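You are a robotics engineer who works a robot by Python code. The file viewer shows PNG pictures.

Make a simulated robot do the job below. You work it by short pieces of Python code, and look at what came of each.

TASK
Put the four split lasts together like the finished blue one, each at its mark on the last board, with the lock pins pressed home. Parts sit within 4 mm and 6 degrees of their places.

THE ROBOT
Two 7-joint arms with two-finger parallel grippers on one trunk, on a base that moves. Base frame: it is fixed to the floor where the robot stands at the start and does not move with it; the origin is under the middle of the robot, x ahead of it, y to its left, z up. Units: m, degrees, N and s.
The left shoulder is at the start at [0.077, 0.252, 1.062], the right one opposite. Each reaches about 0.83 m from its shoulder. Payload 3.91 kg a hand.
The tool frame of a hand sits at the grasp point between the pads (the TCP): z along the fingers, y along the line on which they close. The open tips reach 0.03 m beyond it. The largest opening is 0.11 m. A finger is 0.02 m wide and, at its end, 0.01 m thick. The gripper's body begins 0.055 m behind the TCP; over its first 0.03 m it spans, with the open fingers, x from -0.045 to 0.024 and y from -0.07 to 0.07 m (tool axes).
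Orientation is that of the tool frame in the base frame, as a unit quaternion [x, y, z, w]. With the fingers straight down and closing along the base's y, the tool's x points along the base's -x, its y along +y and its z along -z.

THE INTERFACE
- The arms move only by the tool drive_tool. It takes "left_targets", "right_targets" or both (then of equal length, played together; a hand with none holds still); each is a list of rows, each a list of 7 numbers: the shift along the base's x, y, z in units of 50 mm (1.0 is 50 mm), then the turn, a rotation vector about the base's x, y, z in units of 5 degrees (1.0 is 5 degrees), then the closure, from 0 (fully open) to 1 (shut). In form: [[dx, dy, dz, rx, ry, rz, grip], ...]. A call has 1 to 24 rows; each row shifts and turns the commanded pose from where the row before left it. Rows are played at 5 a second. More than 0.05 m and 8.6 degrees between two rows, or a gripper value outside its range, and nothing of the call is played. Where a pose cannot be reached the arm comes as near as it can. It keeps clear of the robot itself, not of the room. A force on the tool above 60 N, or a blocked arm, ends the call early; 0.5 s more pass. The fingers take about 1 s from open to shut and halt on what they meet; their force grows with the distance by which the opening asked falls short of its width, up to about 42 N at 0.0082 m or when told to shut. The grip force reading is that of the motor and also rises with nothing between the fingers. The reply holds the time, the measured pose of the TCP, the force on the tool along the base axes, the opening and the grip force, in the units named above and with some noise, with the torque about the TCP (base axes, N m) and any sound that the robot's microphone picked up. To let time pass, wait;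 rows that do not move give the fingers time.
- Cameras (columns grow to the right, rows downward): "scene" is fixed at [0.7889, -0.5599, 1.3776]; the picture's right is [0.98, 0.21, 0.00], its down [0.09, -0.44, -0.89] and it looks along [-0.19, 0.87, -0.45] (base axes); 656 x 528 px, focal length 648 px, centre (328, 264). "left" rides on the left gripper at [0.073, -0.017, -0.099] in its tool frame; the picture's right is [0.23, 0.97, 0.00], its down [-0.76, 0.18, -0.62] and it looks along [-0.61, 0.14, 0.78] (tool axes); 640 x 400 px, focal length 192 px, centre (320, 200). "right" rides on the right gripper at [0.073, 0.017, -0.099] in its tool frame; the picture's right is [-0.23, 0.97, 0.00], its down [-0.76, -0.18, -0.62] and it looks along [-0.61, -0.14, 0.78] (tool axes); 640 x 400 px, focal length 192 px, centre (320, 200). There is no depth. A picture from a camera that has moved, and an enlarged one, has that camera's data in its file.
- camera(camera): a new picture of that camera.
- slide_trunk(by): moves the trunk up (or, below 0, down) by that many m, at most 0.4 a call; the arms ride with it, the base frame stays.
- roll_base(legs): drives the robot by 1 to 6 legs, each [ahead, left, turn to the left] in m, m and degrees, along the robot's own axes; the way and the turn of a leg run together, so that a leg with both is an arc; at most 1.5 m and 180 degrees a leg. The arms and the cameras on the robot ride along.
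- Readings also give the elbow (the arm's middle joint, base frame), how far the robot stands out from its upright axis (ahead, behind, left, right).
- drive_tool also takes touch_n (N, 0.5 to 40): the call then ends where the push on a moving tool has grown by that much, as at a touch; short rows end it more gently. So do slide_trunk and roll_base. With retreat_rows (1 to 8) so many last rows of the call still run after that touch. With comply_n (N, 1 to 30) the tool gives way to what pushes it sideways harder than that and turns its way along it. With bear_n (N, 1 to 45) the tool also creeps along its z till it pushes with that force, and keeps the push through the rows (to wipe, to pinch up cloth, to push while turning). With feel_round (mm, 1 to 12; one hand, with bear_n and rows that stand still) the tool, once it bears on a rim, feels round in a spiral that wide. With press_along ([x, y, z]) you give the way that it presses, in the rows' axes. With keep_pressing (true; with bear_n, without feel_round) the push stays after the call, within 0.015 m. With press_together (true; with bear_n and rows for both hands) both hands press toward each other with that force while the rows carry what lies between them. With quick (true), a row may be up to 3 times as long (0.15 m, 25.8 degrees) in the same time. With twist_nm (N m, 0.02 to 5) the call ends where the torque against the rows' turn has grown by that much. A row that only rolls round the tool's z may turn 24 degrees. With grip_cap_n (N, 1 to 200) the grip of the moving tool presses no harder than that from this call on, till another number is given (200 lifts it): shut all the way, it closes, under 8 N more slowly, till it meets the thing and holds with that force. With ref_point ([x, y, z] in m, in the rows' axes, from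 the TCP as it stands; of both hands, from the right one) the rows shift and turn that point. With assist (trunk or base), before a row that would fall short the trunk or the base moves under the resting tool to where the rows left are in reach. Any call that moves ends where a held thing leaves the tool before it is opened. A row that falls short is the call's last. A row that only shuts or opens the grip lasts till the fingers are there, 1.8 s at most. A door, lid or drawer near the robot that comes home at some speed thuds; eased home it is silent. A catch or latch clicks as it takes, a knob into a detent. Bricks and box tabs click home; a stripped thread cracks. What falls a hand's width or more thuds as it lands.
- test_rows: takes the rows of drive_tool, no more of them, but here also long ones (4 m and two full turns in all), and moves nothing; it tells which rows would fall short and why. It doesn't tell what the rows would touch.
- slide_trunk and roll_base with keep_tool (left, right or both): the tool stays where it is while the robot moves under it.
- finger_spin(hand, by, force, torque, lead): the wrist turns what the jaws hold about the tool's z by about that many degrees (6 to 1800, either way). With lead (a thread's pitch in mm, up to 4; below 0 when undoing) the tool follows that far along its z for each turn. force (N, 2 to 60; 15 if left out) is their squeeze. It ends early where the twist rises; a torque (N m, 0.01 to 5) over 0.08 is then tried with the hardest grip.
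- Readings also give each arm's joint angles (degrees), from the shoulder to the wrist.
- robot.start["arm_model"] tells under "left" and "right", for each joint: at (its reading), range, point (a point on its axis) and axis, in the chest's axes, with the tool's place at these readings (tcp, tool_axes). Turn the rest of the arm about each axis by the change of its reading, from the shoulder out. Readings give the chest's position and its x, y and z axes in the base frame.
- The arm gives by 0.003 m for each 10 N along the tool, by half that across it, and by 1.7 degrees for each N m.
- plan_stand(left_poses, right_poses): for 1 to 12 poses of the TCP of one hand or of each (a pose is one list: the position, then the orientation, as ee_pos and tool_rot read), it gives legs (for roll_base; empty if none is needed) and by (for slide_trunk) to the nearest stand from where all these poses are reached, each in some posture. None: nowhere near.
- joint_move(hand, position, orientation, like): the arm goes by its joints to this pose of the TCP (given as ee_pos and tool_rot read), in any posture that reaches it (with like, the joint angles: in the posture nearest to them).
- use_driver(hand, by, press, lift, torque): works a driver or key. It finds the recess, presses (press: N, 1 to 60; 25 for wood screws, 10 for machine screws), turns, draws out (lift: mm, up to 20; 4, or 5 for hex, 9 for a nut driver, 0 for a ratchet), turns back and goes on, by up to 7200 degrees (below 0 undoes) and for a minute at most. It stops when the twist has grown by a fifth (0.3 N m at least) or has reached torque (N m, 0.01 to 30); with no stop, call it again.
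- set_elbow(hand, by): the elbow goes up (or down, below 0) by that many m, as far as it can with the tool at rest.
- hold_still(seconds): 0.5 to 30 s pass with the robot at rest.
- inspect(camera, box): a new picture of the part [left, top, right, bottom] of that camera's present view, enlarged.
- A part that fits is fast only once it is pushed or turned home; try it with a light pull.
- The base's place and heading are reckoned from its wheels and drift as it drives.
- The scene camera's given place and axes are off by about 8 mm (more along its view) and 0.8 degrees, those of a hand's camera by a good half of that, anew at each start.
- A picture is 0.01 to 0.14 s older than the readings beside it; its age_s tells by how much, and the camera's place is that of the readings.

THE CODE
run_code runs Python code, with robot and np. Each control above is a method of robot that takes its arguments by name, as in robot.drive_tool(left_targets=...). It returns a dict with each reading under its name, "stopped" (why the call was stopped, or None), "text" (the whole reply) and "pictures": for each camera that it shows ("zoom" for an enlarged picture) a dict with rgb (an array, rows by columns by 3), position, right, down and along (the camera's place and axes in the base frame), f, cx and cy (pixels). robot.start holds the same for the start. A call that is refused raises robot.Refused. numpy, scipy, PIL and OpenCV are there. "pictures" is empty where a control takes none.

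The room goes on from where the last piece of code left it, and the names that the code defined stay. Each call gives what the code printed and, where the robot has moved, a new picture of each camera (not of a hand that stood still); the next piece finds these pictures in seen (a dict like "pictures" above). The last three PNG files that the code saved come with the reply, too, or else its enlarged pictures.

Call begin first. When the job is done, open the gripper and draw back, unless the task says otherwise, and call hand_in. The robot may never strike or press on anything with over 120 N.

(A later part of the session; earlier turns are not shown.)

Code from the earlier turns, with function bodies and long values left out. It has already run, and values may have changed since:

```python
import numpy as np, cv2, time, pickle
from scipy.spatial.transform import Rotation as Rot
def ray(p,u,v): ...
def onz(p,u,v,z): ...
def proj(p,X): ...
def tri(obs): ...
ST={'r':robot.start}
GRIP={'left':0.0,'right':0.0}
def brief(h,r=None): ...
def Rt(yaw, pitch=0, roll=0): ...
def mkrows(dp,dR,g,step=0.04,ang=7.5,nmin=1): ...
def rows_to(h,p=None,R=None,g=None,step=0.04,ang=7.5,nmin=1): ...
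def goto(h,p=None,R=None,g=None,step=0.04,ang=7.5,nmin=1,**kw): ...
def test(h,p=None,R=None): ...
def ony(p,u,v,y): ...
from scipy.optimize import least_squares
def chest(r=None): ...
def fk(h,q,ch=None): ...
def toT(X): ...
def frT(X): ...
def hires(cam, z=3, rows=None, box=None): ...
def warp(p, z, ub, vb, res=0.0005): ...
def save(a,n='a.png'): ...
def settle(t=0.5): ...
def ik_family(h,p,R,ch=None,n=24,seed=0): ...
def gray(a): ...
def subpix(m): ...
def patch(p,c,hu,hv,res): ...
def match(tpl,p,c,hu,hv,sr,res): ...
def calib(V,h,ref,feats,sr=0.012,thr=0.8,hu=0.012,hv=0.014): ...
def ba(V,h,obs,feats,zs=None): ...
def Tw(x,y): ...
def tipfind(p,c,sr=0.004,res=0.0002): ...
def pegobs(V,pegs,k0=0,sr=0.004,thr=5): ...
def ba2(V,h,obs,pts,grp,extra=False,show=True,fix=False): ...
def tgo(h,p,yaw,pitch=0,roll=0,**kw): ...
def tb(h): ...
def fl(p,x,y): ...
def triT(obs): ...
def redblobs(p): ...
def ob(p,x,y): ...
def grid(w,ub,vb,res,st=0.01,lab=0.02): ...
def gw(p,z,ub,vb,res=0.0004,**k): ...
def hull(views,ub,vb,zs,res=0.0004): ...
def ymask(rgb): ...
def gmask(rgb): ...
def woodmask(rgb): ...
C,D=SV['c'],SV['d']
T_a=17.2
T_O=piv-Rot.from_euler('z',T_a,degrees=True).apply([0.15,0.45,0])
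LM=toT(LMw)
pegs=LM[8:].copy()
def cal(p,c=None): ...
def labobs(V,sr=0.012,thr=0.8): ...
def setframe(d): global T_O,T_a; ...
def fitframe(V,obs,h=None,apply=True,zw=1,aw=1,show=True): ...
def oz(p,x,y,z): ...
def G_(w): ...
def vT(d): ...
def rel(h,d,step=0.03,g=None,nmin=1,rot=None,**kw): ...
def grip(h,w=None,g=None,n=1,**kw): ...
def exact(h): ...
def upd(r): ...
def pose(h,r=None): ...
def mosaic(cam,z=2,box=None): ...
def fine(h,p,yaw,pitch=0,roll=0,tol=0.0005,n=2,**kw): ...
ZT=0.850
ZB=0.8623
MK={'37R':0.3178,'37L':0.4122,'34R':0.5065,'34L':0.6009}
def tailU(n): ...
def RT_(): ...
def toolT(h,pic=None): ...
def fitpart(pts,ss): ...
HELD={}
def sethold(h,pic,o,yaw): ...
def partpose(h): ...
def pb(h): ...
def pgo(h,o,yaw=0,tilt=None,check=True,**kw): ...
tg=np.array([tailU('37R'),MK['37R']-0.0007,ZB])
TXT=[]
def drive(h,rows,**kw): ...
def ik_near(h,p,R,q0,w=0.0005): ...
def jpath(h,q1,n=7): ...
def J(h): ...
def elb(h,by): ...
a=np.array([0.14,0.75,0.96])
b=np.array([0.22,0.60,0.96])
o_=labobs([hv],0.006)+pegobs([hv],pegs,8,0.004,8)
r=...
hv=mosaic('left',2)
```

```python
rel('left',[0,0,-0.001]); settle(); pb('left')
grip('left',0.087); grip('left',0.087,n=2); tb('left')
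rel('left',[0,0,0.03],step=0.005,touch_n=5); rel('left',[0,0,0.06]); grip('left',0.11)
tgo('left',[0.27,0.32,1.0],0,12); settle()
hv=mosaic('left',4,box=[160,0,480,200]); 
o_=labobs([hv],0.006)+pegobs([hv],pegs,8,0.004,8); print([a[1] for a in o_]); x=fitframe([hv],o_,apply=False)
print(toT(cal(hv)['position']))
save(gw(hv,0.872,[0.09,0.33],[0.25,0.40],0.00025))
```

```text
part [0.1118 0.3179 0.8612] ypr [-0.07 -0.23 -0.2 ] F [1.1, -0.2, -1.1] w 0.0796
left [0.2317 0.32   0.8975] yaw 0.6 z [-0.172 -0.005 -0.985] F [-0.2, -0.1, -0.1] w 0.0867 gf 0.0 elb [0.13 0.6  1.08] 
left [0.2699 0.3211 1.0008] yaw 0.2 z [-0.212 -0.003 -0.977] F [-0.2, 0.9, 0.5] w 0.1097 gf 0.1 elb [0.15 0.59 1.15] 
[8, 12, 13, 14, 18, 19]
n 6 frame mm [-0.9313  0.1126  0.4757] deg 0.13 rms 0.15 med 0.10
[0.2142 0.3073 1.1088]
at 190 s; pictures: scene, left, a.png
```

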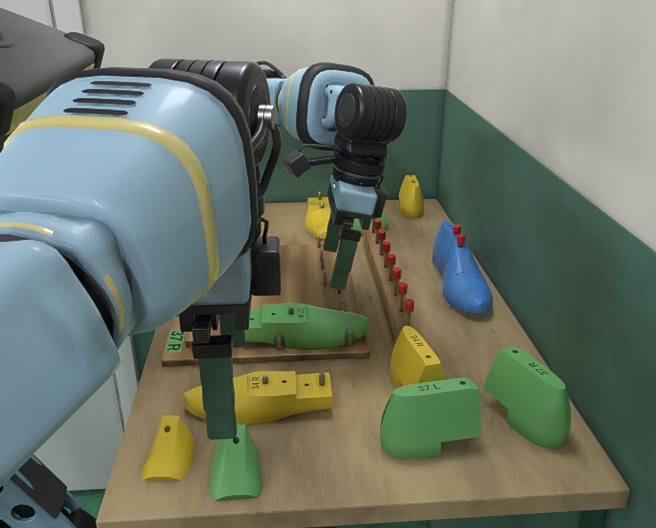

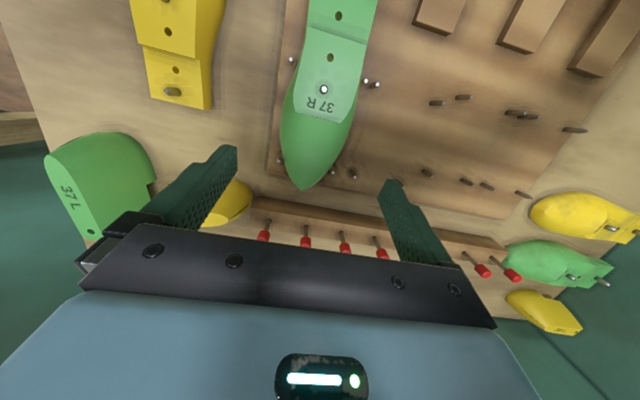

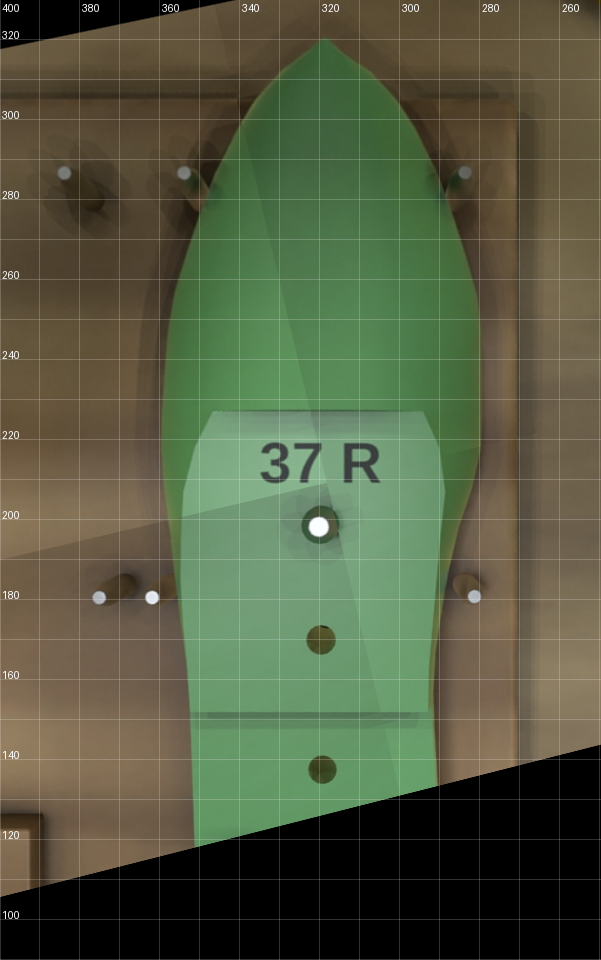

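```python
def reloc(v,sr=0.004,verbose=True):
    # copy of the picture with its pose corrected so that the board's landmarks fit
    o_=labobs([v],sr+0.002)+pegobs([v],pegs,8,sr,8)
    q=cal(v); ok=[a[1] for a in o_]; uv=np.array([a[2] for a in o_]); P=frT(LM[ok]); M=np.stack([q['right'],q['down'],q['along']],1)
    def mk(x):
        z=dict(q); z['position']=q['position']+x[:3]; z['right'],z['down'],z['along']=(Rot.from_rotvec(x[3:]).as_matrix()@M).T; z['T']=None; z['cam']='scene'; return z
    def res(x):
        z=mk(x); a=(proj(z,P)-[z['cx'],z['cy']])/z['f']; b=(uv-[z['cx'],z['cy']])/z['f']
        return np.r_[((a-b)/np.sqrt(1+(a**2).sum(1,keepdims=True))*np.linalg.norm(P-z['position'],axis=1)[:,None]*1000/0.2).ravel(),x[:3]/0.0015,x[3:]/0.003]
    s=least_squares(res,np.zeros(6),loss='soft_l1',f_scale=2,x_scale=0.001)
    if verbose: print('reloc n',len(ok),(RT_().inv().apply(s.x[:3])*1000).round(1),np.degrees(s.x[3:]).round(2),'rms %.2f'%(0.2*np.sqrt(np.mean(s.fun[:-6]**2))))
    z=mk(s.x); z['T']=dict(O=T_O.copy(),a=T_a); z['dx']=s.x; return z
def discfit(p,c,r,sr=0.003,res=0.0001,sign=0):
    # centre of a circle of radius r lying flat at height c[2], near c; by radial edge strength
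    w=patch(cal(p),c,sr+r+0.002,sr+r+0.002,res).astype('f'); w=cv2.GaussianBlur(w,(0,0),1.5)
    gx=np.stack([cv2.Sobel(w[...,i],cv2.CV_32F,1,0) for i in range(3)],-1); gy=np.stack([cv2.Sobel(w[...,i],cv2.CV_32F,0,1) for i in range(3)],-1)
    n=int(round(sr/res)); cy=(w.shape[0]-1)/2; cx=(w.shape[1]-1)/2; best=None
    yy,xx=np.mgrid[-n:n+1,-n:n+1].astype('f')
    for rr in r*np.array([0.88,0.94,1,1.06,1.12]):
        acc=np.zeros(yy.shape)
        for a in np.linspace(0,2*np.pi,48,endpoint=False):
            mx=(xx+cx+rr/res*np.cos(a)).astype('f');my=(yy+cy+rr/res*np.sin(a)).astype('f')
            g=cv2.remap(gx,mx,my,1)*np.cos(a)+cv2.remap(gy,mx,my,1)*np.sin(a)
            acc+=np.sqrt(np.linalg.norm(g,axis=-1)) if sign==0 else np.sqrt(np.clip(sign*g.sum(-1)/1.73,0,None))
        j,i,s=subpix(acc/48)
        if best is None or s>best[2]: best=(j,i,s,rr)
    j,i,s,rr=best; X=np.array([c[0]-(j-n)*res,c[1]-(i-n)*res,c[2]])
    return X,s,rr,proj(cal(p),frT(X))[0]
V3=[reloc(hv)]
tgo('left',[0.17,0.33,0.99],0,10); settle(); V3.append(reloc(mosaic('left',4,box=[160,0,640,200])))
tgo('left',[0.20,0.36,0.98],-70,0); settle(); V3.append(reloc(mosaic('left',4,box=[0,0,480,200])))
for nm,s,h,r,sg in [('dL',0.0118,0.0505,0.0023,-1),('holeH',0.033,0.0325,0.0033,0),('holeW',0.0638,0.0385,0.0033,0),('dS',0.089,0.0485,0.0023,-1)]:
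    ob_=[]
    for v in V3:
        X,sc,rr,uv=discfit(v,[0.1125+s,0.318,ZB+h],r,sign=sg); print(nm,X,round(sc,1),round(rr*1000,2))
        if sc>3.5: ob_.append((cal(v),*uv))
    if len(ob_)>1: print('   ->',triT(ob_))
save(np.hstack([gw(v,ZB+0.035,[0.09,0.33],[0.26,0.38],0.0003) for v in V3]))
```

```text
reloc n 6 [ 0.5 -0.6 -0.7] [ 0.09  0.01 -0.13] rms 0.13
left [0.1698 0.3303 0.9899] yaw 0.1 z [-0.174 -0.002 -0.985] F [0.4, 0.3, -0.2] w 0.1097 gf 0.0 elb [0.13 0.63 1.15] 
reloc n 10 [-0.5  0.9 -0.1] [-0.12 -0.13  0.  ] rms 0.21
left [0.1998 0.3595 0.9798] yaw -70.3 z [ 0.007 -0.001 -1.   ] F [-0.6, -0.6, -0.4] w 0.1097 gf 0.0 elb [0.11 0.66 1.14] 
reloc n 6 [-0.4 -0.8  0.3] [-0.03  0.15 -0.05] rms 0.18
dL [0.1273 0.321  0.9128] 0.0 2.02
dL [0.1235 0.3181 0.9128] 21.3 2.02
dL [0.1242 0.3195 0.9128] 10.2 2.02
   -> (array([0.1237, 0.3181, 0.9106]), array([0., 0.]))
holeH [0.1458 0.3181 0.8948] 12.5 3.1
holeH [0.1446 0.318  0.8948] 11.8 3.1
holeH [0.1452 0.3194 0.8948] 10.5 3.1
   -> (array([0.145 , 0.3181, 0.8926]), array([0.1, 0.1, 0. ]))
holeW [0.1762 0.318  0.9008] 12.5 3.1
holeW [0.1756 0.3179 0.9008] 8.1 3.1
holeW [0.176  0.3187 0.9008] 9.0 3.1
   -> (array([0.176 , 0.318 , 0.8997]), array([0. , 0.1, 0.1]))
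dS [0.2016 0.3178 0.9108] 20.7 2.02
dS [0.201  0.3179 0.9108] 12.9 2.02
dS [0.2015 0.3186 0.9108] 8.3 2.02
   -> (array([0.2016, 0.3179, 0.9098]), array([0.1, 0.1, 0.1]))
at 194 s; pictures: scene, left, a.png
```

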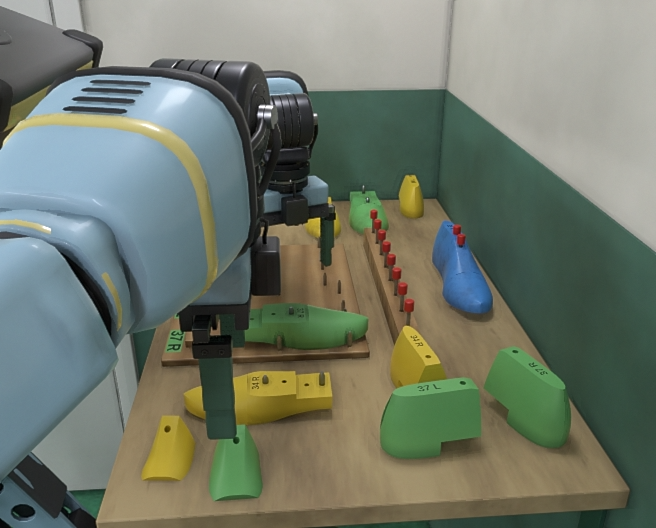

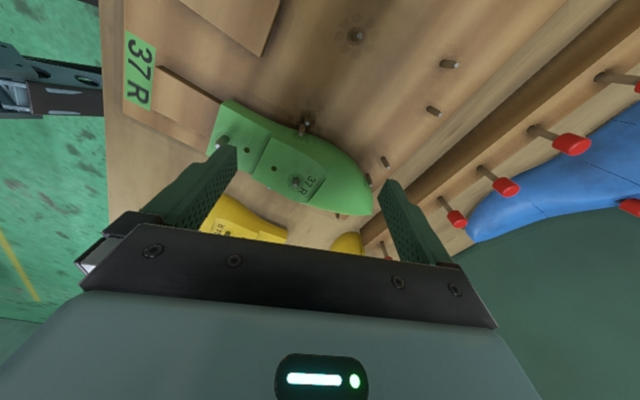

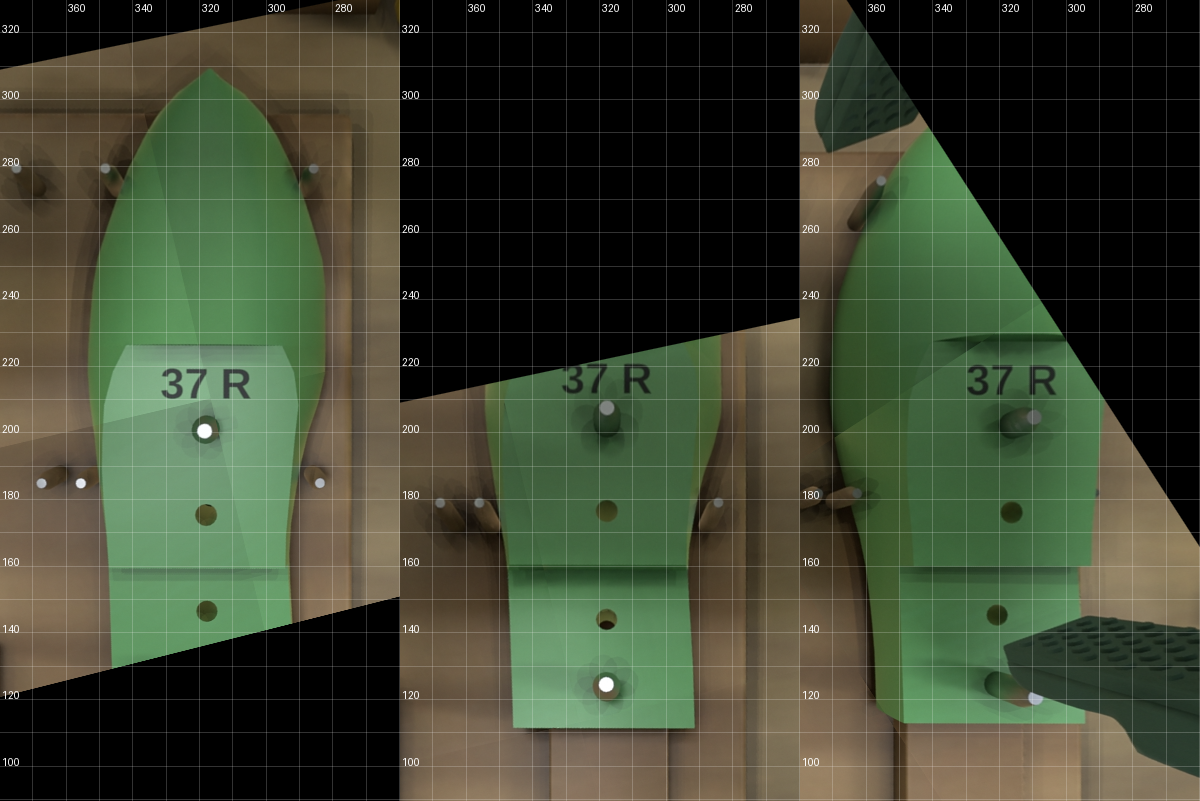

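```python
tgo('left',[0.24,0.331,1.04],0,12); settle(); W1=reloc(mosaic('left',5,box=[256,0,512,160])); print(toT(W1['position']))
tgo('left',[0.34,0.331,1.04],0,12); settle(); W2=reloc(mosaic('left',5,box=[256,0,512,160])); print(toT(W2['position']))
def circ(im,ub,vb,res,c,r,col=(255,0,0)):
    x=(vb[1]-c[1])/res-0.5;y=(ub[1]-c[0])/res-0.5; cv2.circle(im,(int(x*16),int(y*16)),int(r/res*16),col,1,cv2.LINE_AA,4); return im
ims=[]
for W,u,z in ((W1,0.1833,0.882),(W2,0.2832,0.874)):
    ub,vb=[u-0.02,u+0.02],[0.27,0.37]; im=gw(W,z,ub,vb,0.0001,st=0.005,lab=0.01)
    for c in pegs[:5]: circ(im,ub,vb,0.0001,c,0.003)
    ims.append(im)
save(np.vstack(ims))
```

```text
left [0.2399 0.331  1.0406] yaw 0.0 z [-0.211  0.001 -0.978] F [0.4, 0.0, 0.5] w 0.1097 gf 0.0 elb [0.14 0.6  1.19] 
reloc n 6 [-0.2 -0.2  0. ] [-0.05  0.   -0.14] rms 0.15
[0.1849 0.3177 1.1479]
left [0.3399 0.3303 1.0396] yaw 0.0 z [-0.208 -0.001 -0.978] F [-0.2, 0.9, 0.1] w 0.1097 gf 0.0 elb [0.17 0.56 1.19] 
reloc n 7 [0.7 0.4 0.6] [-0.12 -0.02 -0.15] rms 0.22
[0.284  0.3178 1.1481]
at 199 s; pictures: scene, left, a.png
```

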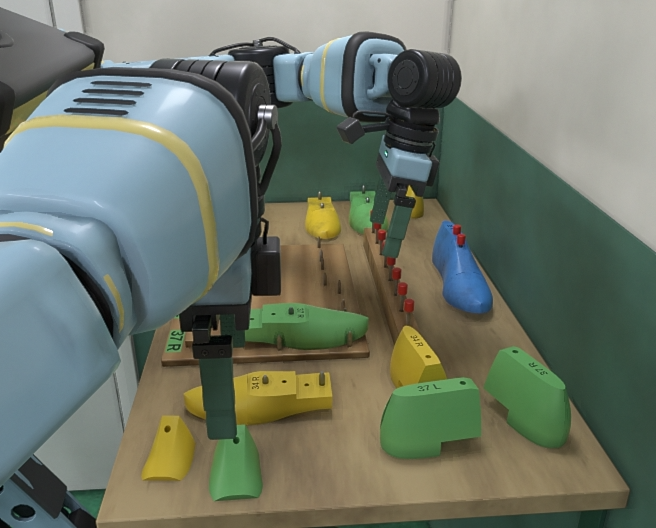

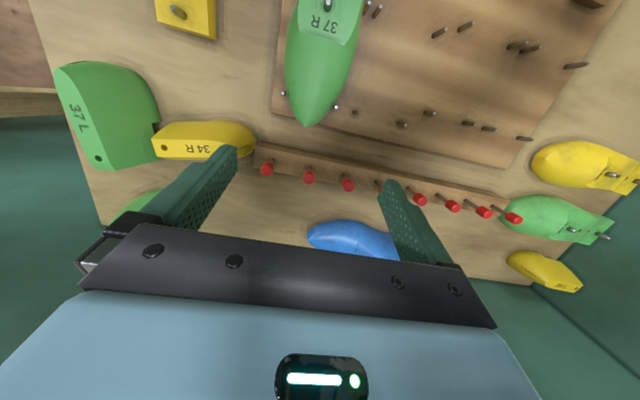

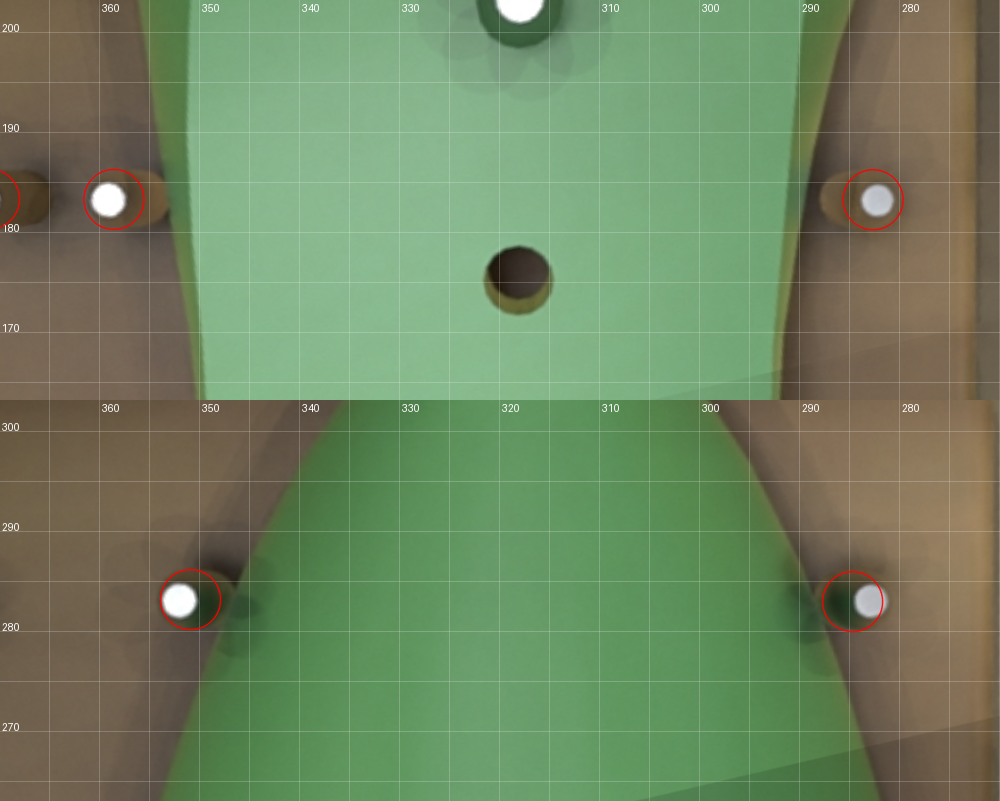

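```python
print(toT(cal(D)['position']),toT(cal(C)['position']))
print('37L back',[oz(D,566,37,z) for z in (0.86,0.875,0.89)],'front top',oz(D,578,563,0.919),oz(D,505,555,0.919),'hole',oz(D,545.5,516.5,0.9224),'topback',oz(D,562,119,0.9224))
print('34R back',[oz(C,722,88,z) for z in (0.86,0.875)])
ims=[gw(C,0.872,[0.32,0.42],[0.13,0.28],0.0002),gw(C,0.914,[0.32,0.42],[0.13,0.28],0.0002)]
save(np.hstack(ims),'a.png')
ims=[gw(V3[1],ZB+0.012,[0.02,0.14],[0.28,0.46],0.00015)]
save(np.hstack(ims),'b.png')
```

```text
[0.2943 0.0943 1.1335] [0.3    0.2384 1.116 ]
37L back [array([0.2966, 0.078 , 0.86  ]), array([0.2964, 0.0789, 0.875 ]), array([0.2963, 0.0798, 0.89  ])] front top [0.4047 0.1086 0.919 ] [0.4081 0.0872 0.919 ] hole [0.3917 0.0964 0.9224] topback [0.308  0.0834 0.9224]
34R back [array([0.3449, 0.2498, 0.86  ]), array([0.3423, 0.2492, 0.875 ])]
at 199 s; pictures: a.png, b.png
```

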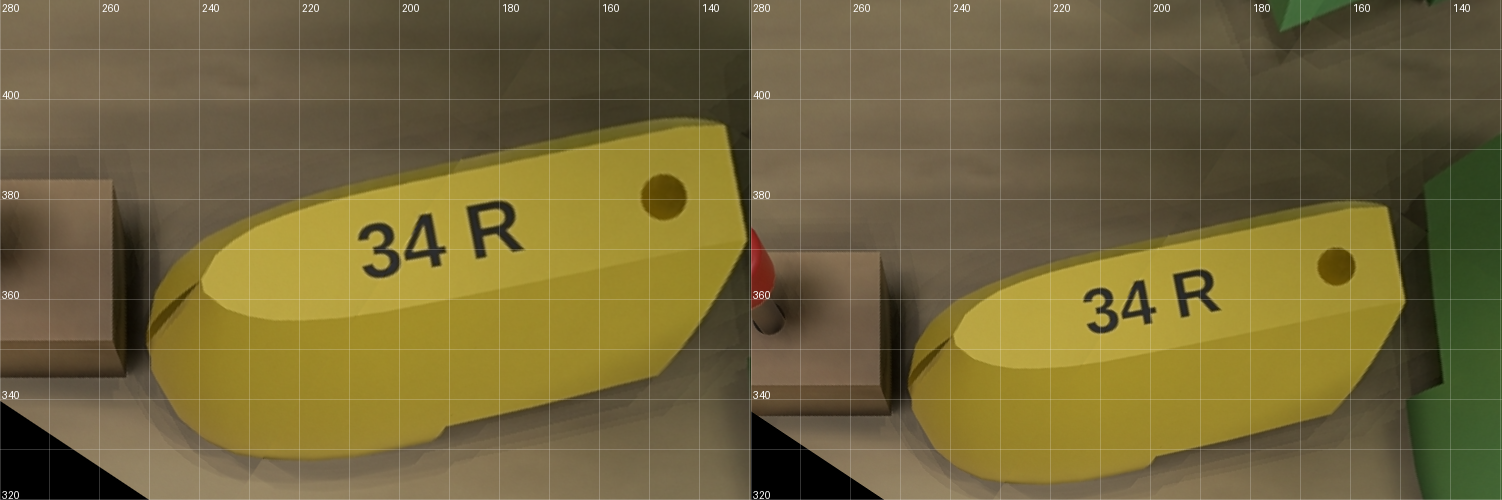

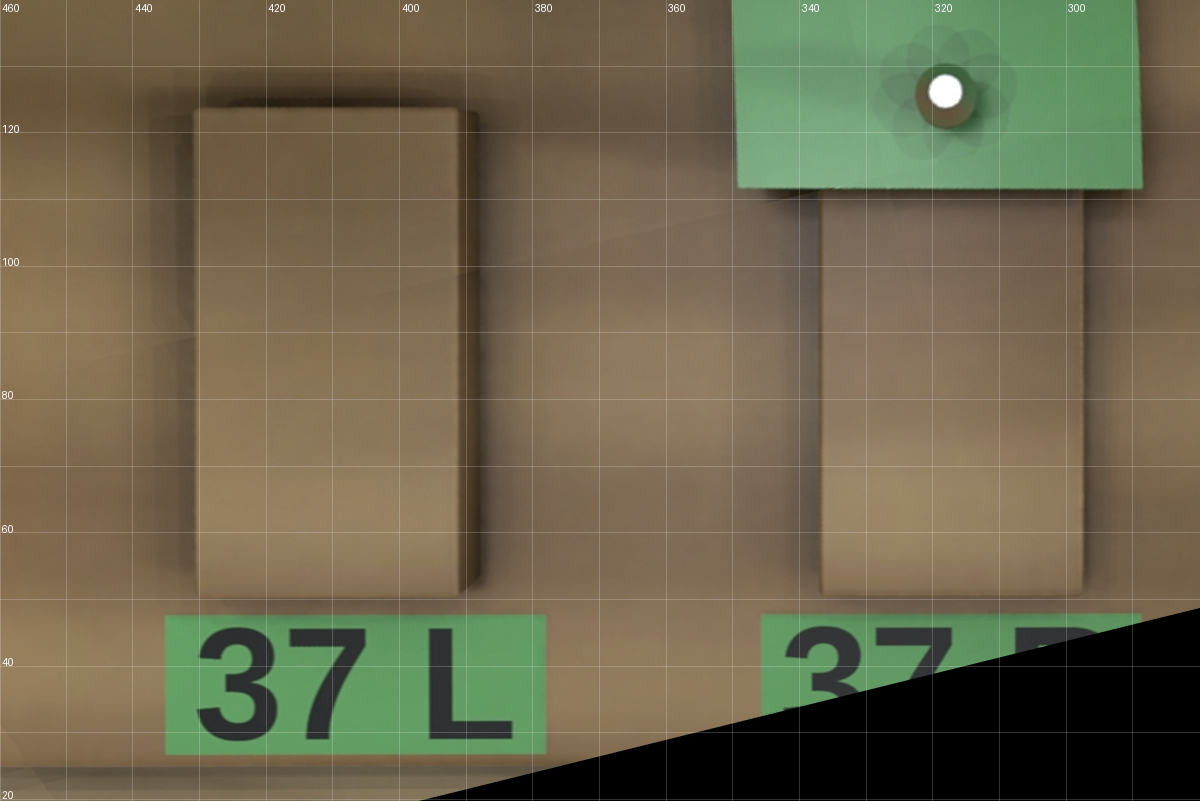

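```python
def tailU(n): return {'37':0.1083,'34':0.1027}[n[:2]]
FPS={'37':dict(dL=(0.0122,0.0483),holeH=(0.0335,0.0303),holeW=(0.0645,0.0374),dS=(0.0901,0.0475)),
     '34':dict(dL=(0.0111,0.0460),holeH=(0.0304,0.0279),holeW=(0.0586,0.0342),dS=(0.0818,0.0442))}
def measure_fore(v,n,o,yaw=0,z0=ZB,sr=0.003,names=('dL','holeH','holeW','dS'),thr=6):
    d=np.array([np.cos(np.radians(yaw)),np.sin(np.radians(yaw))]); pts=[];ss=[]
    for nm in names:
        s,h=FPS[n[:2]][nm]; c=np.r_[np.array(o[:2])+s*d,z0+h]
        X,sc,rr,uv=discfit(v,c,0.0021 if nm[0]=='d' else 0.0031,sr=sr)
        print('  ',nm,X,round(sc,1))
        if sc>thr: pts.append(X);ss.append(s)
    return fitpart(pts,ss)
tgo('left',[0.2315,0.3195,0.95],0.5,10,g=G_(0.088)); fine('left',[0.2315,0.3195,0.925],0.5,10)
r=goto('left',frT([0.2315,0.3195,0.8995]),step=0.003,touch_n=4); tb('left')
grip('left',g=1.0,grip_cap_n=30); grip('left',g=1.0,n=2); tb('left')
g0=mosaic('left',2); g0r=reloc(g0); o,yaw=measure_fore(g0r,'37R',[0.1115,0.318])
```

```text
left [0.2335 0.32   0.9502] yaw 0.4 z [-0.173 -0.002 -0.985] F [0.8, -0.5, 0.5] w 0.0898 gf 0.0 elb [0.14 0.6  1.14] 
left [0.2314 0.3202 0.9247] yaw 0.5 z [-0.174 -0.002 -0.985] F [-0.1, -0.7, 0.1] w 0.0878 gf 0.1 elb [0.14 0.6  1.14] 
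left [0.2303 0.319  0.8993] yaw 0.5 z [-0.175 -0.002 -0.985] F [-0.1, 0.2, 1.0] w 0.0878 gf 0.0 elb [0.14 0.6  1.12] 
left [0.2304 0.3191 0.8999] yaw 0.5 z [-0.175 -0.001 -0.985] F [0.4, 0.5, 0.8] w 0.0797 gf 24.6 elb [0.14 0.6  1.12] 
reloc n 8 [ 0.2  0.  -1.2] [ 0.11 -0.05 -0.17] rms 0.27
   dL [0.1267 0.321  0.9106] 0.0
   holeH [0.1448 0.3177 0.8926] 13.5
   holeW [0.1757 0.3175 0.8997] 15.0
   dS [0.2012 0.3173 0.9098] 17.3
scale 0.9973200257663583 origin [0.1112 0.3179] yaw -0.3827723012335826
at 205 s; pictures: scene, left, 500_zoom.png, 501_zoom.png, 502_zoom.png
```

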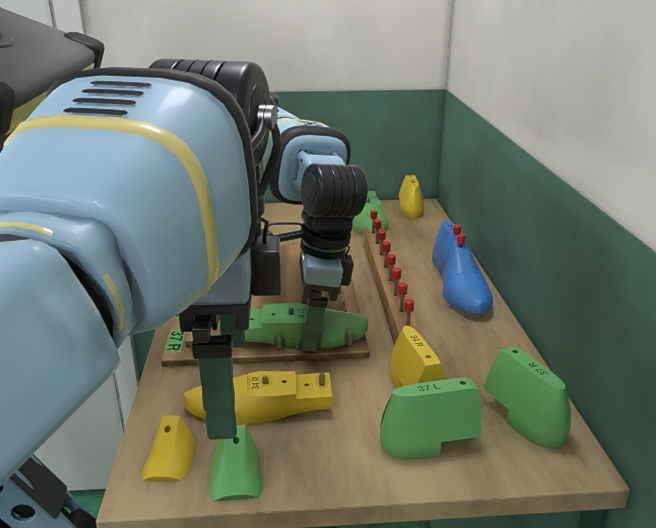

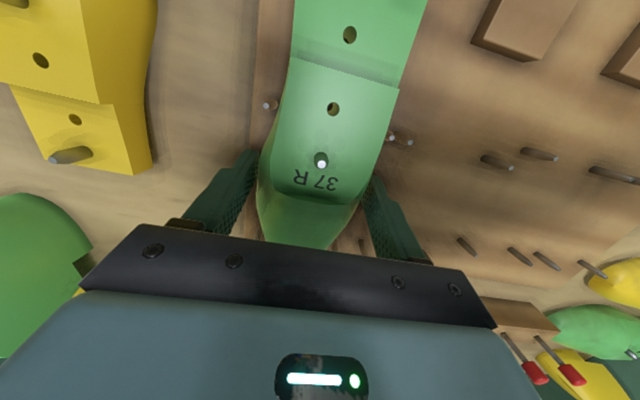

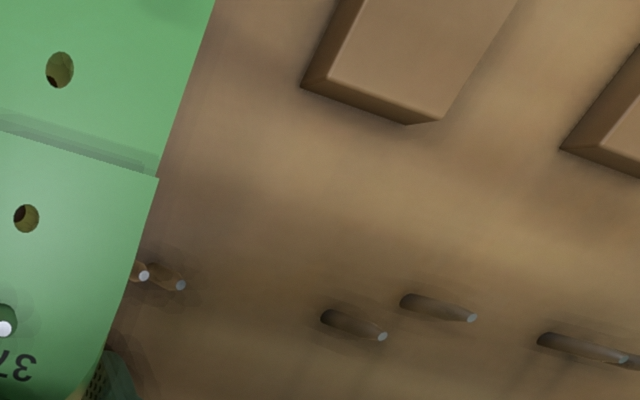

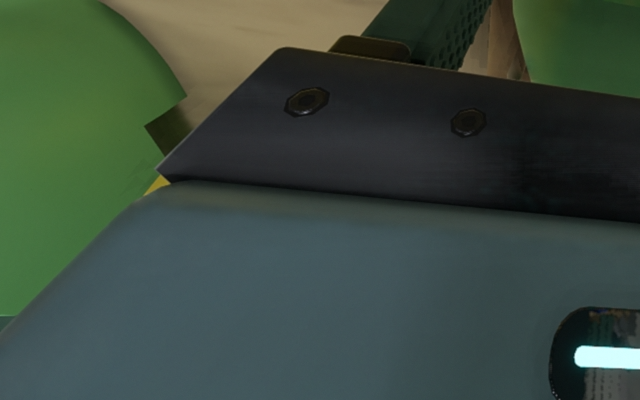

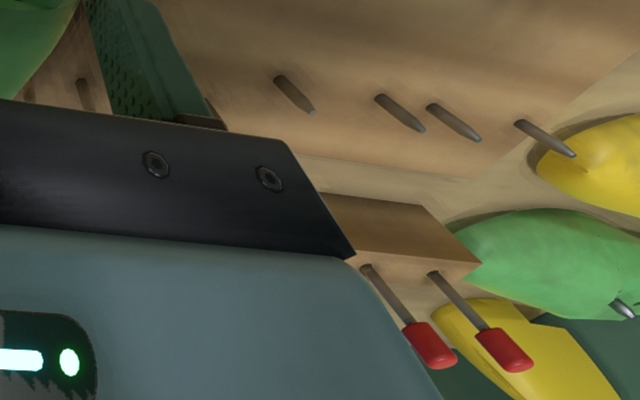

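```python
def tiny(): save(np.zeros((8,8,3),'u1'),'z.png')
rel('left',[0,0,0.003]); rel('left',[-0.003,0.0002,0],rot=[0,0,0.3])
r=rel('left',[0,0,-0.008],step=0.001,touch_n=3); rel('left',[0,0,-0.001]); settle(); tb('left')
g0=mosaic('left',2); o,yaw=measure_fore(reloc(g0),'37R',[0.1085,0.318])
if abs(o[0]-0.1083)<0.001:
    grip('left',0.087); grip('left',0.087,n=2)
    rel('left',[0,0,0.03],step=0.005,touch_n=5); rel('left',[0,0,0.04]); 
    tgo('left',[0.19,0.33,0.99],0,10); settle(); v=reloc(mosaic('left',2)); measure_fore(v,'37R',[0.1085,0.318])
tiny()
```

```text
> ["stopped in row 6 (left hand): the force on the tool changed by as much as was asked; the commanded pose now lies on the row's line, as far along as the tool got"]
STOPPED stopped in row 6 (left hand): the force on the tool changed by as much as was asked; the c
left [0.2279 0.3181 0.8995] yaw 1.0 z [-0.172 -0.003 -0.985] F [0.1, 0.3, 2.8] w 0.0797 gf 25.0 elb [0.14 0.6  1.12] 
reloc n 7 [-0.5  0.1 -0.6] [ 0.13 -0.05 -0.27] rms 0.26
   dL [0.1237 0.321  0.9106] 0.0
   holeH [0.1415 0.3161 0.8926] 13.3
   holeW [0.1725 0.3162 0.8997] 14.8
   dS [0.1981 0.3162 0.9098] 17.1
scale 1.0008505912936572 origin [0.108  0.3161] yaw 0.09360574728505731
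left [0.1894 0.3298 0.9888] yaw 0.2 z [-0.175  0.001 -0.985] F [-0.5, -0.1, 0.7] w 0.0867 gf 0.0 elb [0.13 0.62 1.16] 
reloc n 15 [-0.7 -0.1 -0.2] [ 0.08 -0.07 -0.09] rms 0.29
   dL [0.1207 0.3162 0.9106] 17.9
   holeH [0.1419 0.3164 0.8926] 11.1
   holeW [0.1727 0.3166 0.8997] 7.8
   dS [0.1983 0.3167 0.9098] 9.7
scale 0.9956189935974386 origin [0.1083 0.3162] yaw 0.31571317317715647
at 214 s; pictures: scene, left, z.png
```

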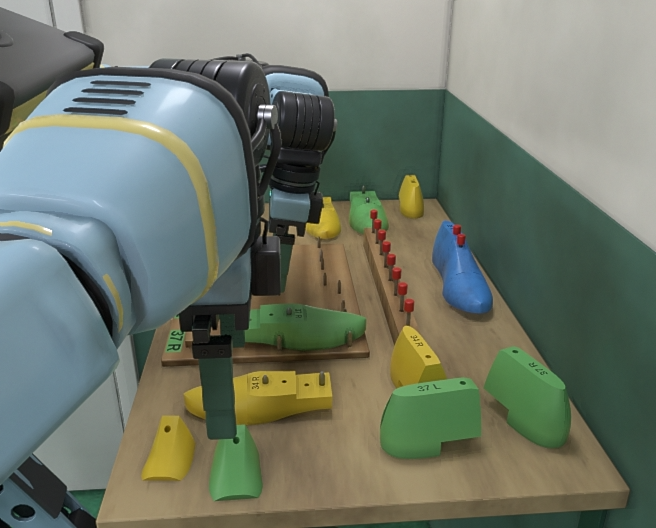

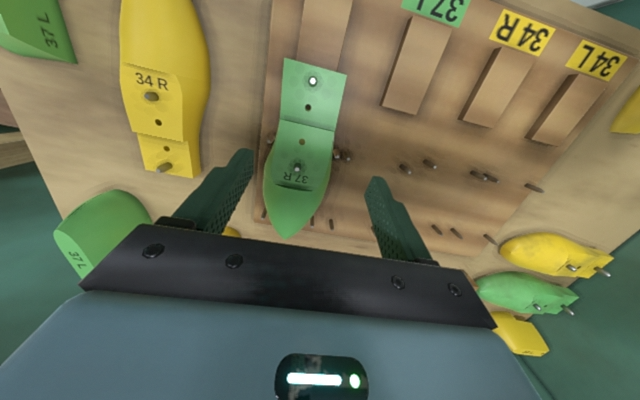

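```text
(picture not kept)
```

```python
def gpose(o,yaw,off):
    return np.array(o)+Rot.from_euler('z',yaw,degrees=True).apply(off)
tgo('left',[0.30,0.60,0.985],-50,5,g=G_(0.092)); print(J('left'))
p=gpose([0.3772,0.8913,ZT],-91,[0.120,-0.002,0.0372])
tgo('left',p+[0,0,0.075],-91,10); print(J('left')); settle()
pk=mosaic('left',2); o,yaw=measure_fore(pk,'37L',[0.3772,0.8913],-91,ZT,sr=0.004)
save(gw(pk,0.887,[0.30,0.46],[0.68,0.92],0.0003))
```

```text
left [0.2996 0.6003 0.9852] yaw -50.1 z [-0.06   0.064 -0.996] F [-0.3, 0.4, 1.2] w 0.0916 gf 0.1 elb [0.03 0.72 1.18] 
[106.1, 63.0, -84.8, 94.3, 86.2, -95.4, -18.7]
left [0.3728 0.7711 0.9612] yaw -91.0 z [ 0.004  0.172 -0.985] F [0.2, 0.2, 0.2] w 0.0916 gf 0.0 elb [0.07 0.7  1.17] 
[106.9, 56.2, -87.7, 54.4, 78.9, -86.4, -91.9]
   dL [0.3777 0.881  0.8983] 5.3
   holeH [0.3776 0.8596 0.8803] 9.2
   holeW [0.3773 0.8285 0.8874] 8.2
   dS [0.377  0.8029 0.8975] 5.0
scale 1.000988451489384 origin [0.3778 0.893 ] yaw -90.47756177369764
at 218 s; pictures: scene, left, a.png
```

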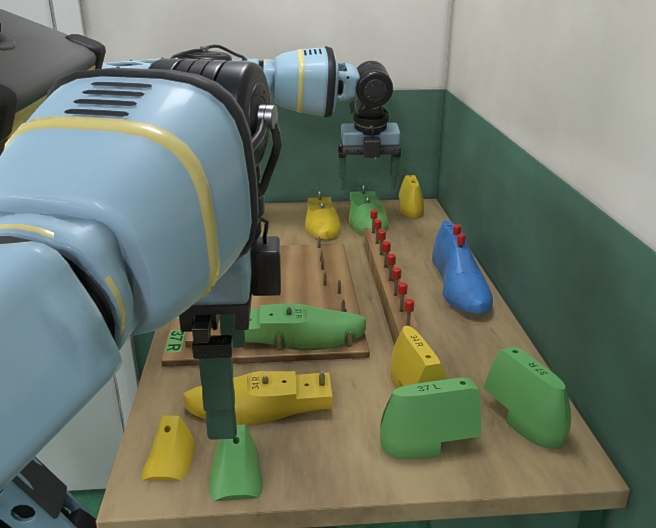

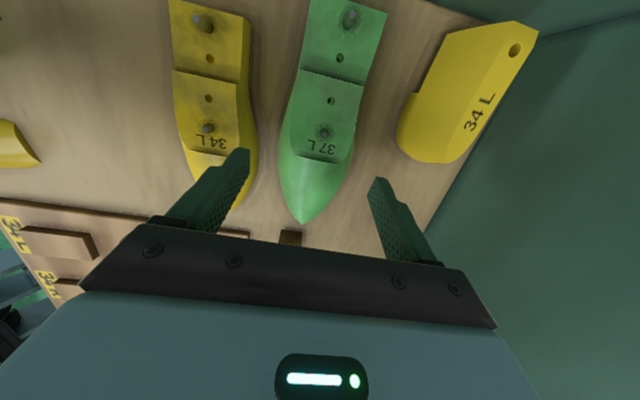

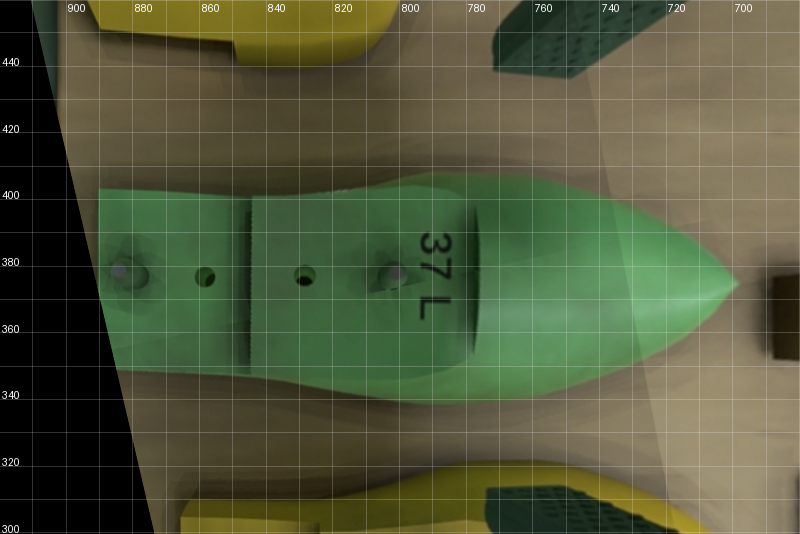

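```python
def pick_fore(h,n,o,yaw,off,pitch=10,wopen=None):
    p=gpose([o[0],o[1],ZT],yaw,off)
    fine(h,p+[0,0,0.035],yaw,pitch)
    r=goto(h,frT(p),step=0.004,touch_n=4); tb(h)
    if r['stopped']: return False
    grip(h,g=1.0,grip_cap_n=30); grip(h,g=1.0,n=2); tb(h)
    g0=mosaic(h,2); o2,y2=measure_fore(g0,n,o,yaw,ZT,sr=0.004,names=('holeH','holeW','dS'),thr=5); sethold(h,g0,[o2[0],o2[1],ZT],y2)
    HELD[h+'pic']=g0
    rel(h,[0,0,0.015],step=0.005); settle(); tb(h); return True
def hover_fore(h,n,dz=0.028):
    tg=np.array([tailU(n),MK[n],ZB])
    pgo(h,tg+[0,0,dz]); settle()
    v=reloc(mosaic(h,2)); o,Rp=partpose(h)
    o2,y2=measure_fore(v,n,tg,0,o[2]+v['dx'][2],sr=0.004,names=('holeH','holeW','dS'),thr=5); return v,o2,y2
if pick_fore('left','37L',o,yaw,[0.120,-0.002,0.0372]):
    rel('left',[0,0,0.085]); tgo('left',[0.24,0.62,0.99],-70,10); print(J('left'))
    tgo('left',[0.22,0.45,0.98],-20,10); print(J('left'))
    pgo('left',[tailU('37L'),MK['37L'],ZB+0.06])
    v,o,yaw=hover_fore('left','37L',0.04)
    save(gw(v,0.885,[0.08,0.28],[0.31,0.51],0.0003))
```

```text
left [0.3741 0.7731 0.9224] yaw -90.4 z [ 0.003  0.176 -0.984] F [0.2, 0.1, -0.2] w 0.0916 gf 0.0 elb [0.07 0.7  1.15] 
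left [0.3748 0.773  0.8872] yaw -90.4 z [-0.002  0.175 -0.984] F [-0.5, 0.2, -0.8] w 0.0916 gf 0.1 elb [0.08 0.68 1.14] 
left [0.3749 0.7732 0.8872] yaw -90.4 z [-0.002  0.175 -0.984] F [0.9, -0.6, 0.0] w 0.0796 gf 28.1 elb [0.08 0.68 1.14] 
   holeH [0.3763 0.8602 0.8803] 9.4
   holeW [0.3758 0.829  0.8874] 9.2
   dS [0.3753 0.8032 0.8975] 5.8
scale 1.0079606854205065 origin [0.3769 0.8935] yaw -91.04702758783964
tcp in part [ 0.1204 -0.0005  0.0373]
left [0.3743 0.7736 0.9026] yaw -90.4 z [-0.002  0.174 -0.985] F [0.5, 0.8, -3.2] w 0.0796 gf 28.1 elb [0.08 0.69 1.14] 
left [0.2413 0.6201 0.9902] yaw -69.8 z [-0.057  0.164 -0.985] F [0.4, 0.0, -3.4] w 0.0796 gf 27.4 elb [-0.01  0.75  1.18] 
[107.7, 71.9, -86.9, 108.2, 83.0, -98.0, -33.5]
left [0.2193 0.449  0.9806] yaw -20.0 z [-0.165  0.063 -0.984] F [-0.1, 0.6, -3.3] w 0.0796 gf 28.2 elb [0.07 0.69 1.17] 
[106.9, 53.9, -86.9, 114.7, 93.5, -98.1, 41.5]
part [0.1089 0.4142 0.9222] ypr [-0.23 -0.13 -0.06] F [-0.9, -0.7, -3.4] w 0.0796
part [0.1084 0.4107 0.9019] ypr [ 0.33 -0.21 -0.48] F [0.7, -0.3, -3.7] w 0.0796
reloc n 8 [ 0.   1.1 -0.3] [ 0.04  0.05 -0.18] rms 0.19
   holeH [0.1418 0.4127 0.9316] 14.8
   holeW [0.173  0.4128 0.9387] 15.2
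   dS [0.1989 0.413  0.9488] 16.5
scale 1.0083121444927938 origin [0.1085 0.4125] yaw 0.2808712933160874
at 231 s; pictures: scene, left, a.png
```

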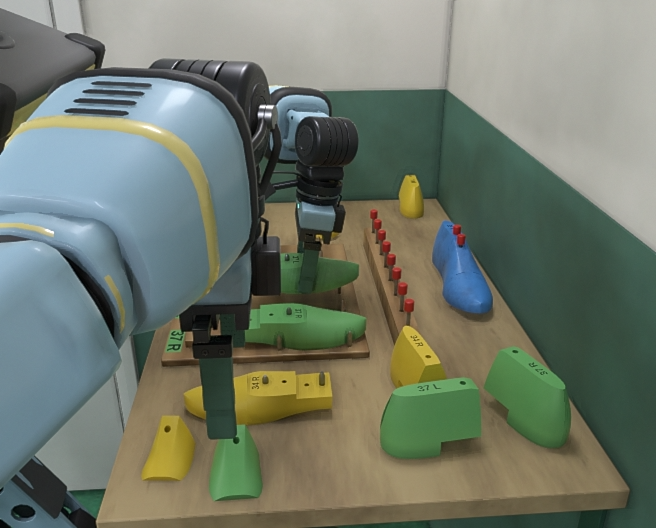

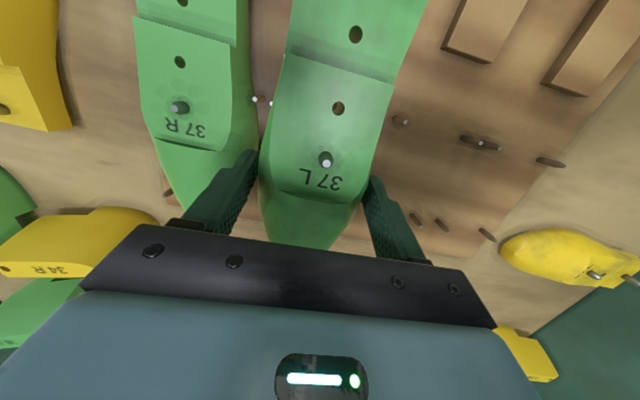

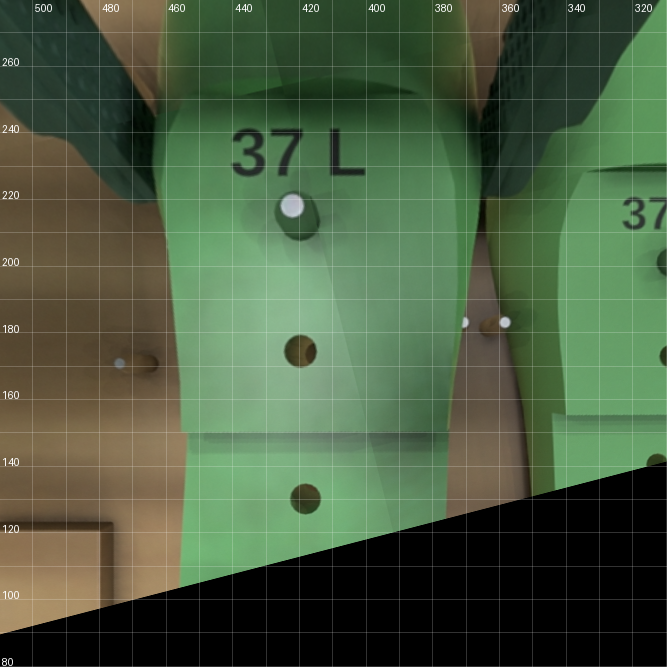

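```python
def drive(h,rows,**kw):
    r=None
    for i in range(0,len(rows),24):
        r=upd(robot.drive_tool(**{h+'_targets':rows[i:i+24]},**kw)); TXT.append(r['text'])
        GRIP[h]=rows[i:i+24][-1][6]
        extra=[l for l in r['text'].split('\n') if not l.startswith(('time_s','left_','right_','trunk tr','robot x','stands out','chest ','left joints allow','right joints allow','stopped in'))]
        if extra: print('  >',extra)
        if r['stopped']: print('STOPPED',r['stopped'][:75]); break
    return r
def lower_fore(h,n,o,yaw):
    tg=np.array([tailU(n),MK[n]]); z=partpose(h)[0][2]
    r=rel(h,[tg[0]-o[0],tg[1]-o[1],0],rot=[0,0,-yaw*0.7],ref_point=list(map(float,vT([-0.12,0,0])))) if np.linalg.norm(tg-o)>0.0006 or abs(yaw)>0.6 else None
    r=rel(h,[0,0,ZB+0.005-z],step=0.0025,touch_n=3); pb(h)
    if r['stopped']: return None
    v=reloc(mosaic(h,2)); o,Rp=partpose(h)
    o2,y2=measure_fore(v,n,tg,0,o[2]+v['dx'][2],sr=0.004,names=('holeH','holeW','dS'),thr=5)
    d=tg-o2
    if np.linalg.norm(d)>0.0007: rel(h,[d[0],d[1],0],step=0.001,touch_n=3)
    r=rel(h,[0,0,-0.010],step=0.001,touch_n=3); rel(h,[0,0,-0.0007]); settle(); pb(h)
    v=reloc(mosaic(h,2)); return measure_fore(v,n,tg,0,ZB,sr=0.004,names=('holeH','holeW','dS'),thr=5)
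res_=lower_fore('left','37L',o,yaw); tiny()
```

```text
part [0.1085 0.4111 0.8667] ypr [ 0.28 -0.26 -0.52] F [0.5, 0.1, -3.3] w 0.0796
reloc n 8 [ 0.4  0.4 -0.9] [ 0.04  0.03 -0.16] rms 0.16
   holeH [0.1418 0.4125 0.896 ] 13.5
   holeW [0.1729 0.4127 0.9031] 14.5
   dS [0.1988 0.4128 0.9132] 16.4
scale 1.0081289688403605 origin [0.1085 0.4124] yaw 0.2553640270278851
STOPPED stopped in row 8 (left hand): the force on the tool changed by as much as w
part [0.1088 0.4106 0.8622] ypr [ 0.27 -0.2  -0.47] F [0.6, -0.9, -3.5] w 0.0796
reloc n 7 [ 0.   0.9 -0.7] [ 0.09 -0.08 -0.24] rms 0.15
   holeH [0.1425 0.412  0.8926] 13.3
   holeW [0.1734 0.4121 0.8997] 14.1
   dS [0.1991 0.4121 0.9098] 15.6
scale 0.9990284381367036 origin [0.109  0.4119] yaw 0.14841896726727064
at 237 s; pictures: scene, left, z.png
```

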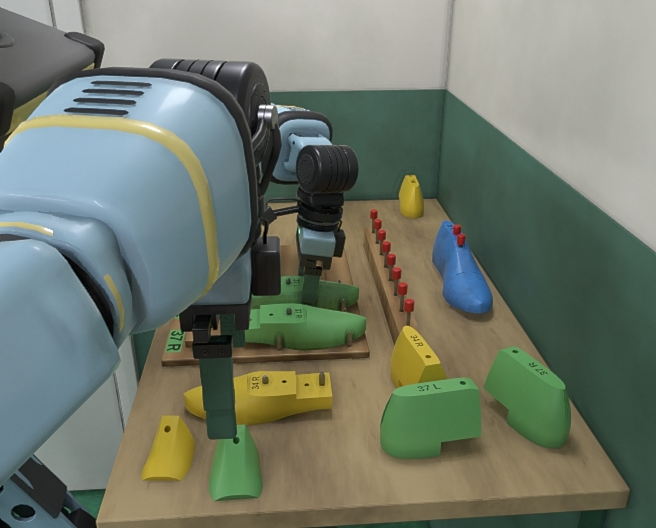

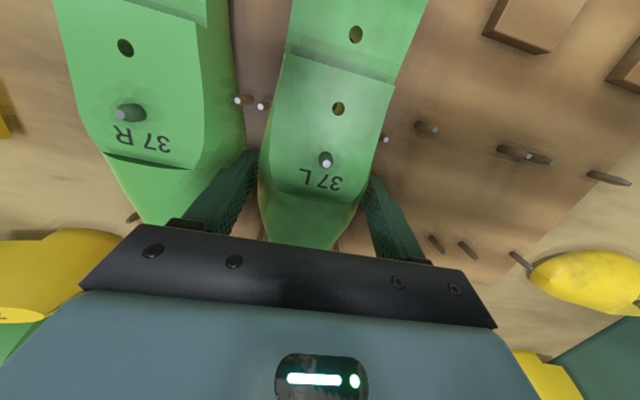

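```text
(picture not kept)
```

```python
rel('left',[0,0,-0.0008]); settle(); pb('left')
grip('left',0.0842); grip('left',0.0842,n=2); tb('left')
rel('left',[0,0,0.025],step=0.004,touch_n=4); rel('left',[0,0,0.05])
tgo('left',[0.19,0.38,0.99],0,10,g=G_(0.086)); settle(); v=reloc(mosaic('left',2)); measure_fore(v,'37R',[0.1085,0.317]); measure_fore(v,'37L',[0.1085,0.412])
tgo('left',[0.28,0.60,0.975],-50,5); print(J('left'))
p=gpose([0.2757,0.866,ZT],-89,[0.110,-0.0005,0.0372])
tgo('left',p+[0,0,0.07],-89,10); print(J('left')); settle()
pk=mosaic('left',2); o,yaw=measure_fore(pk,'34L',[0.2757,0.866],-89,ZT,sr=0.004,thr=5)
save(gw(pk,0.884,[0.20,0.36],[0.66,0.90],0.0003))
```

```text
part [0.109  0.4105 0.8623] ypr [ 0.3  -0.12 -0.33] F [-0.8, 0.5, -0.8] w 0.0796
left [0.2286 0.4115 0.8995] yaw 1.0 z [-0.173 -0.01  -0.985] F [0.5, 1.0, 0.3] w 0.085 gf 0.0 elb [0.09 0.67 1.13] 
left [0.1894 0.3806 0.9882] yaw -0.1 z [-0.177  0.004 -0.984] F [0.3, -0.4, -0.3] w 0.0858 gf 0.0 elb [0.1  0.66 1.16] 
reloc n 11 [ 0.4 -0.9 -1.5] [ 0.11 -0.    0.01] rms 0.31
   dL [0.121  0.3158 0.9106] 11.6
   holeH [0.1422 0.3159 0.8926] 10.8
   holeW [0.173  0.316  0.8997] 9.1
   dS [0.2014 0.32   0.9098] 1.9
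scale 0.9930268719392552 origin [0.1087 0.3158] yaw 0.19396988976236879
   dL [0.1215 0.4108 0.9106] 16.7
   holeH [0.1427 0.411  0.8926] 10.1
   holeW [0.1736 0.4111 0.8997] 8.5
   dS [0.1991 0.4113 0.9098] 9.5
scale 0.9959760670791646 origin [0.1092 0.4108] yaw 0.31764264487576366
left [0.2815 0.5996 0.9744] yaw -50.1 z [-0.057  0.063 -0.996] F [0.0, 0.4, -0.6] w 0.0858 gf 0.0 elb [0.02 0.73 1.17] 
[104.2, 65.7, -84.2, 98.9, 85.6, -94.2, -16.7]
left [0.2758 0.7552 0.9574] yaw -89.0 z [ 0.001  0.178 -0.984] F [0.2, -0.2, -1.1] w 0.0858 gf 0.0 elb [-0.03  0.75  1.17] 
[102.1, 74.9, -85.7, 86.5, 77.8, -87.2, -76.4]
   dL [0.2778 0.8576 0.896 ] 7.8
   holeH [0.2781 0.8383 0.8779] 9.5
   holeW [0.2779 0.8102 0.8842] 7.5
   dS [0.2788 0.7866 0.8942] 6.1
scale 1.0034348988909072 origin [0.2777 0.8687] yaw -89.36832792172781
at 247 s; pictures: scene, left, a.png
```

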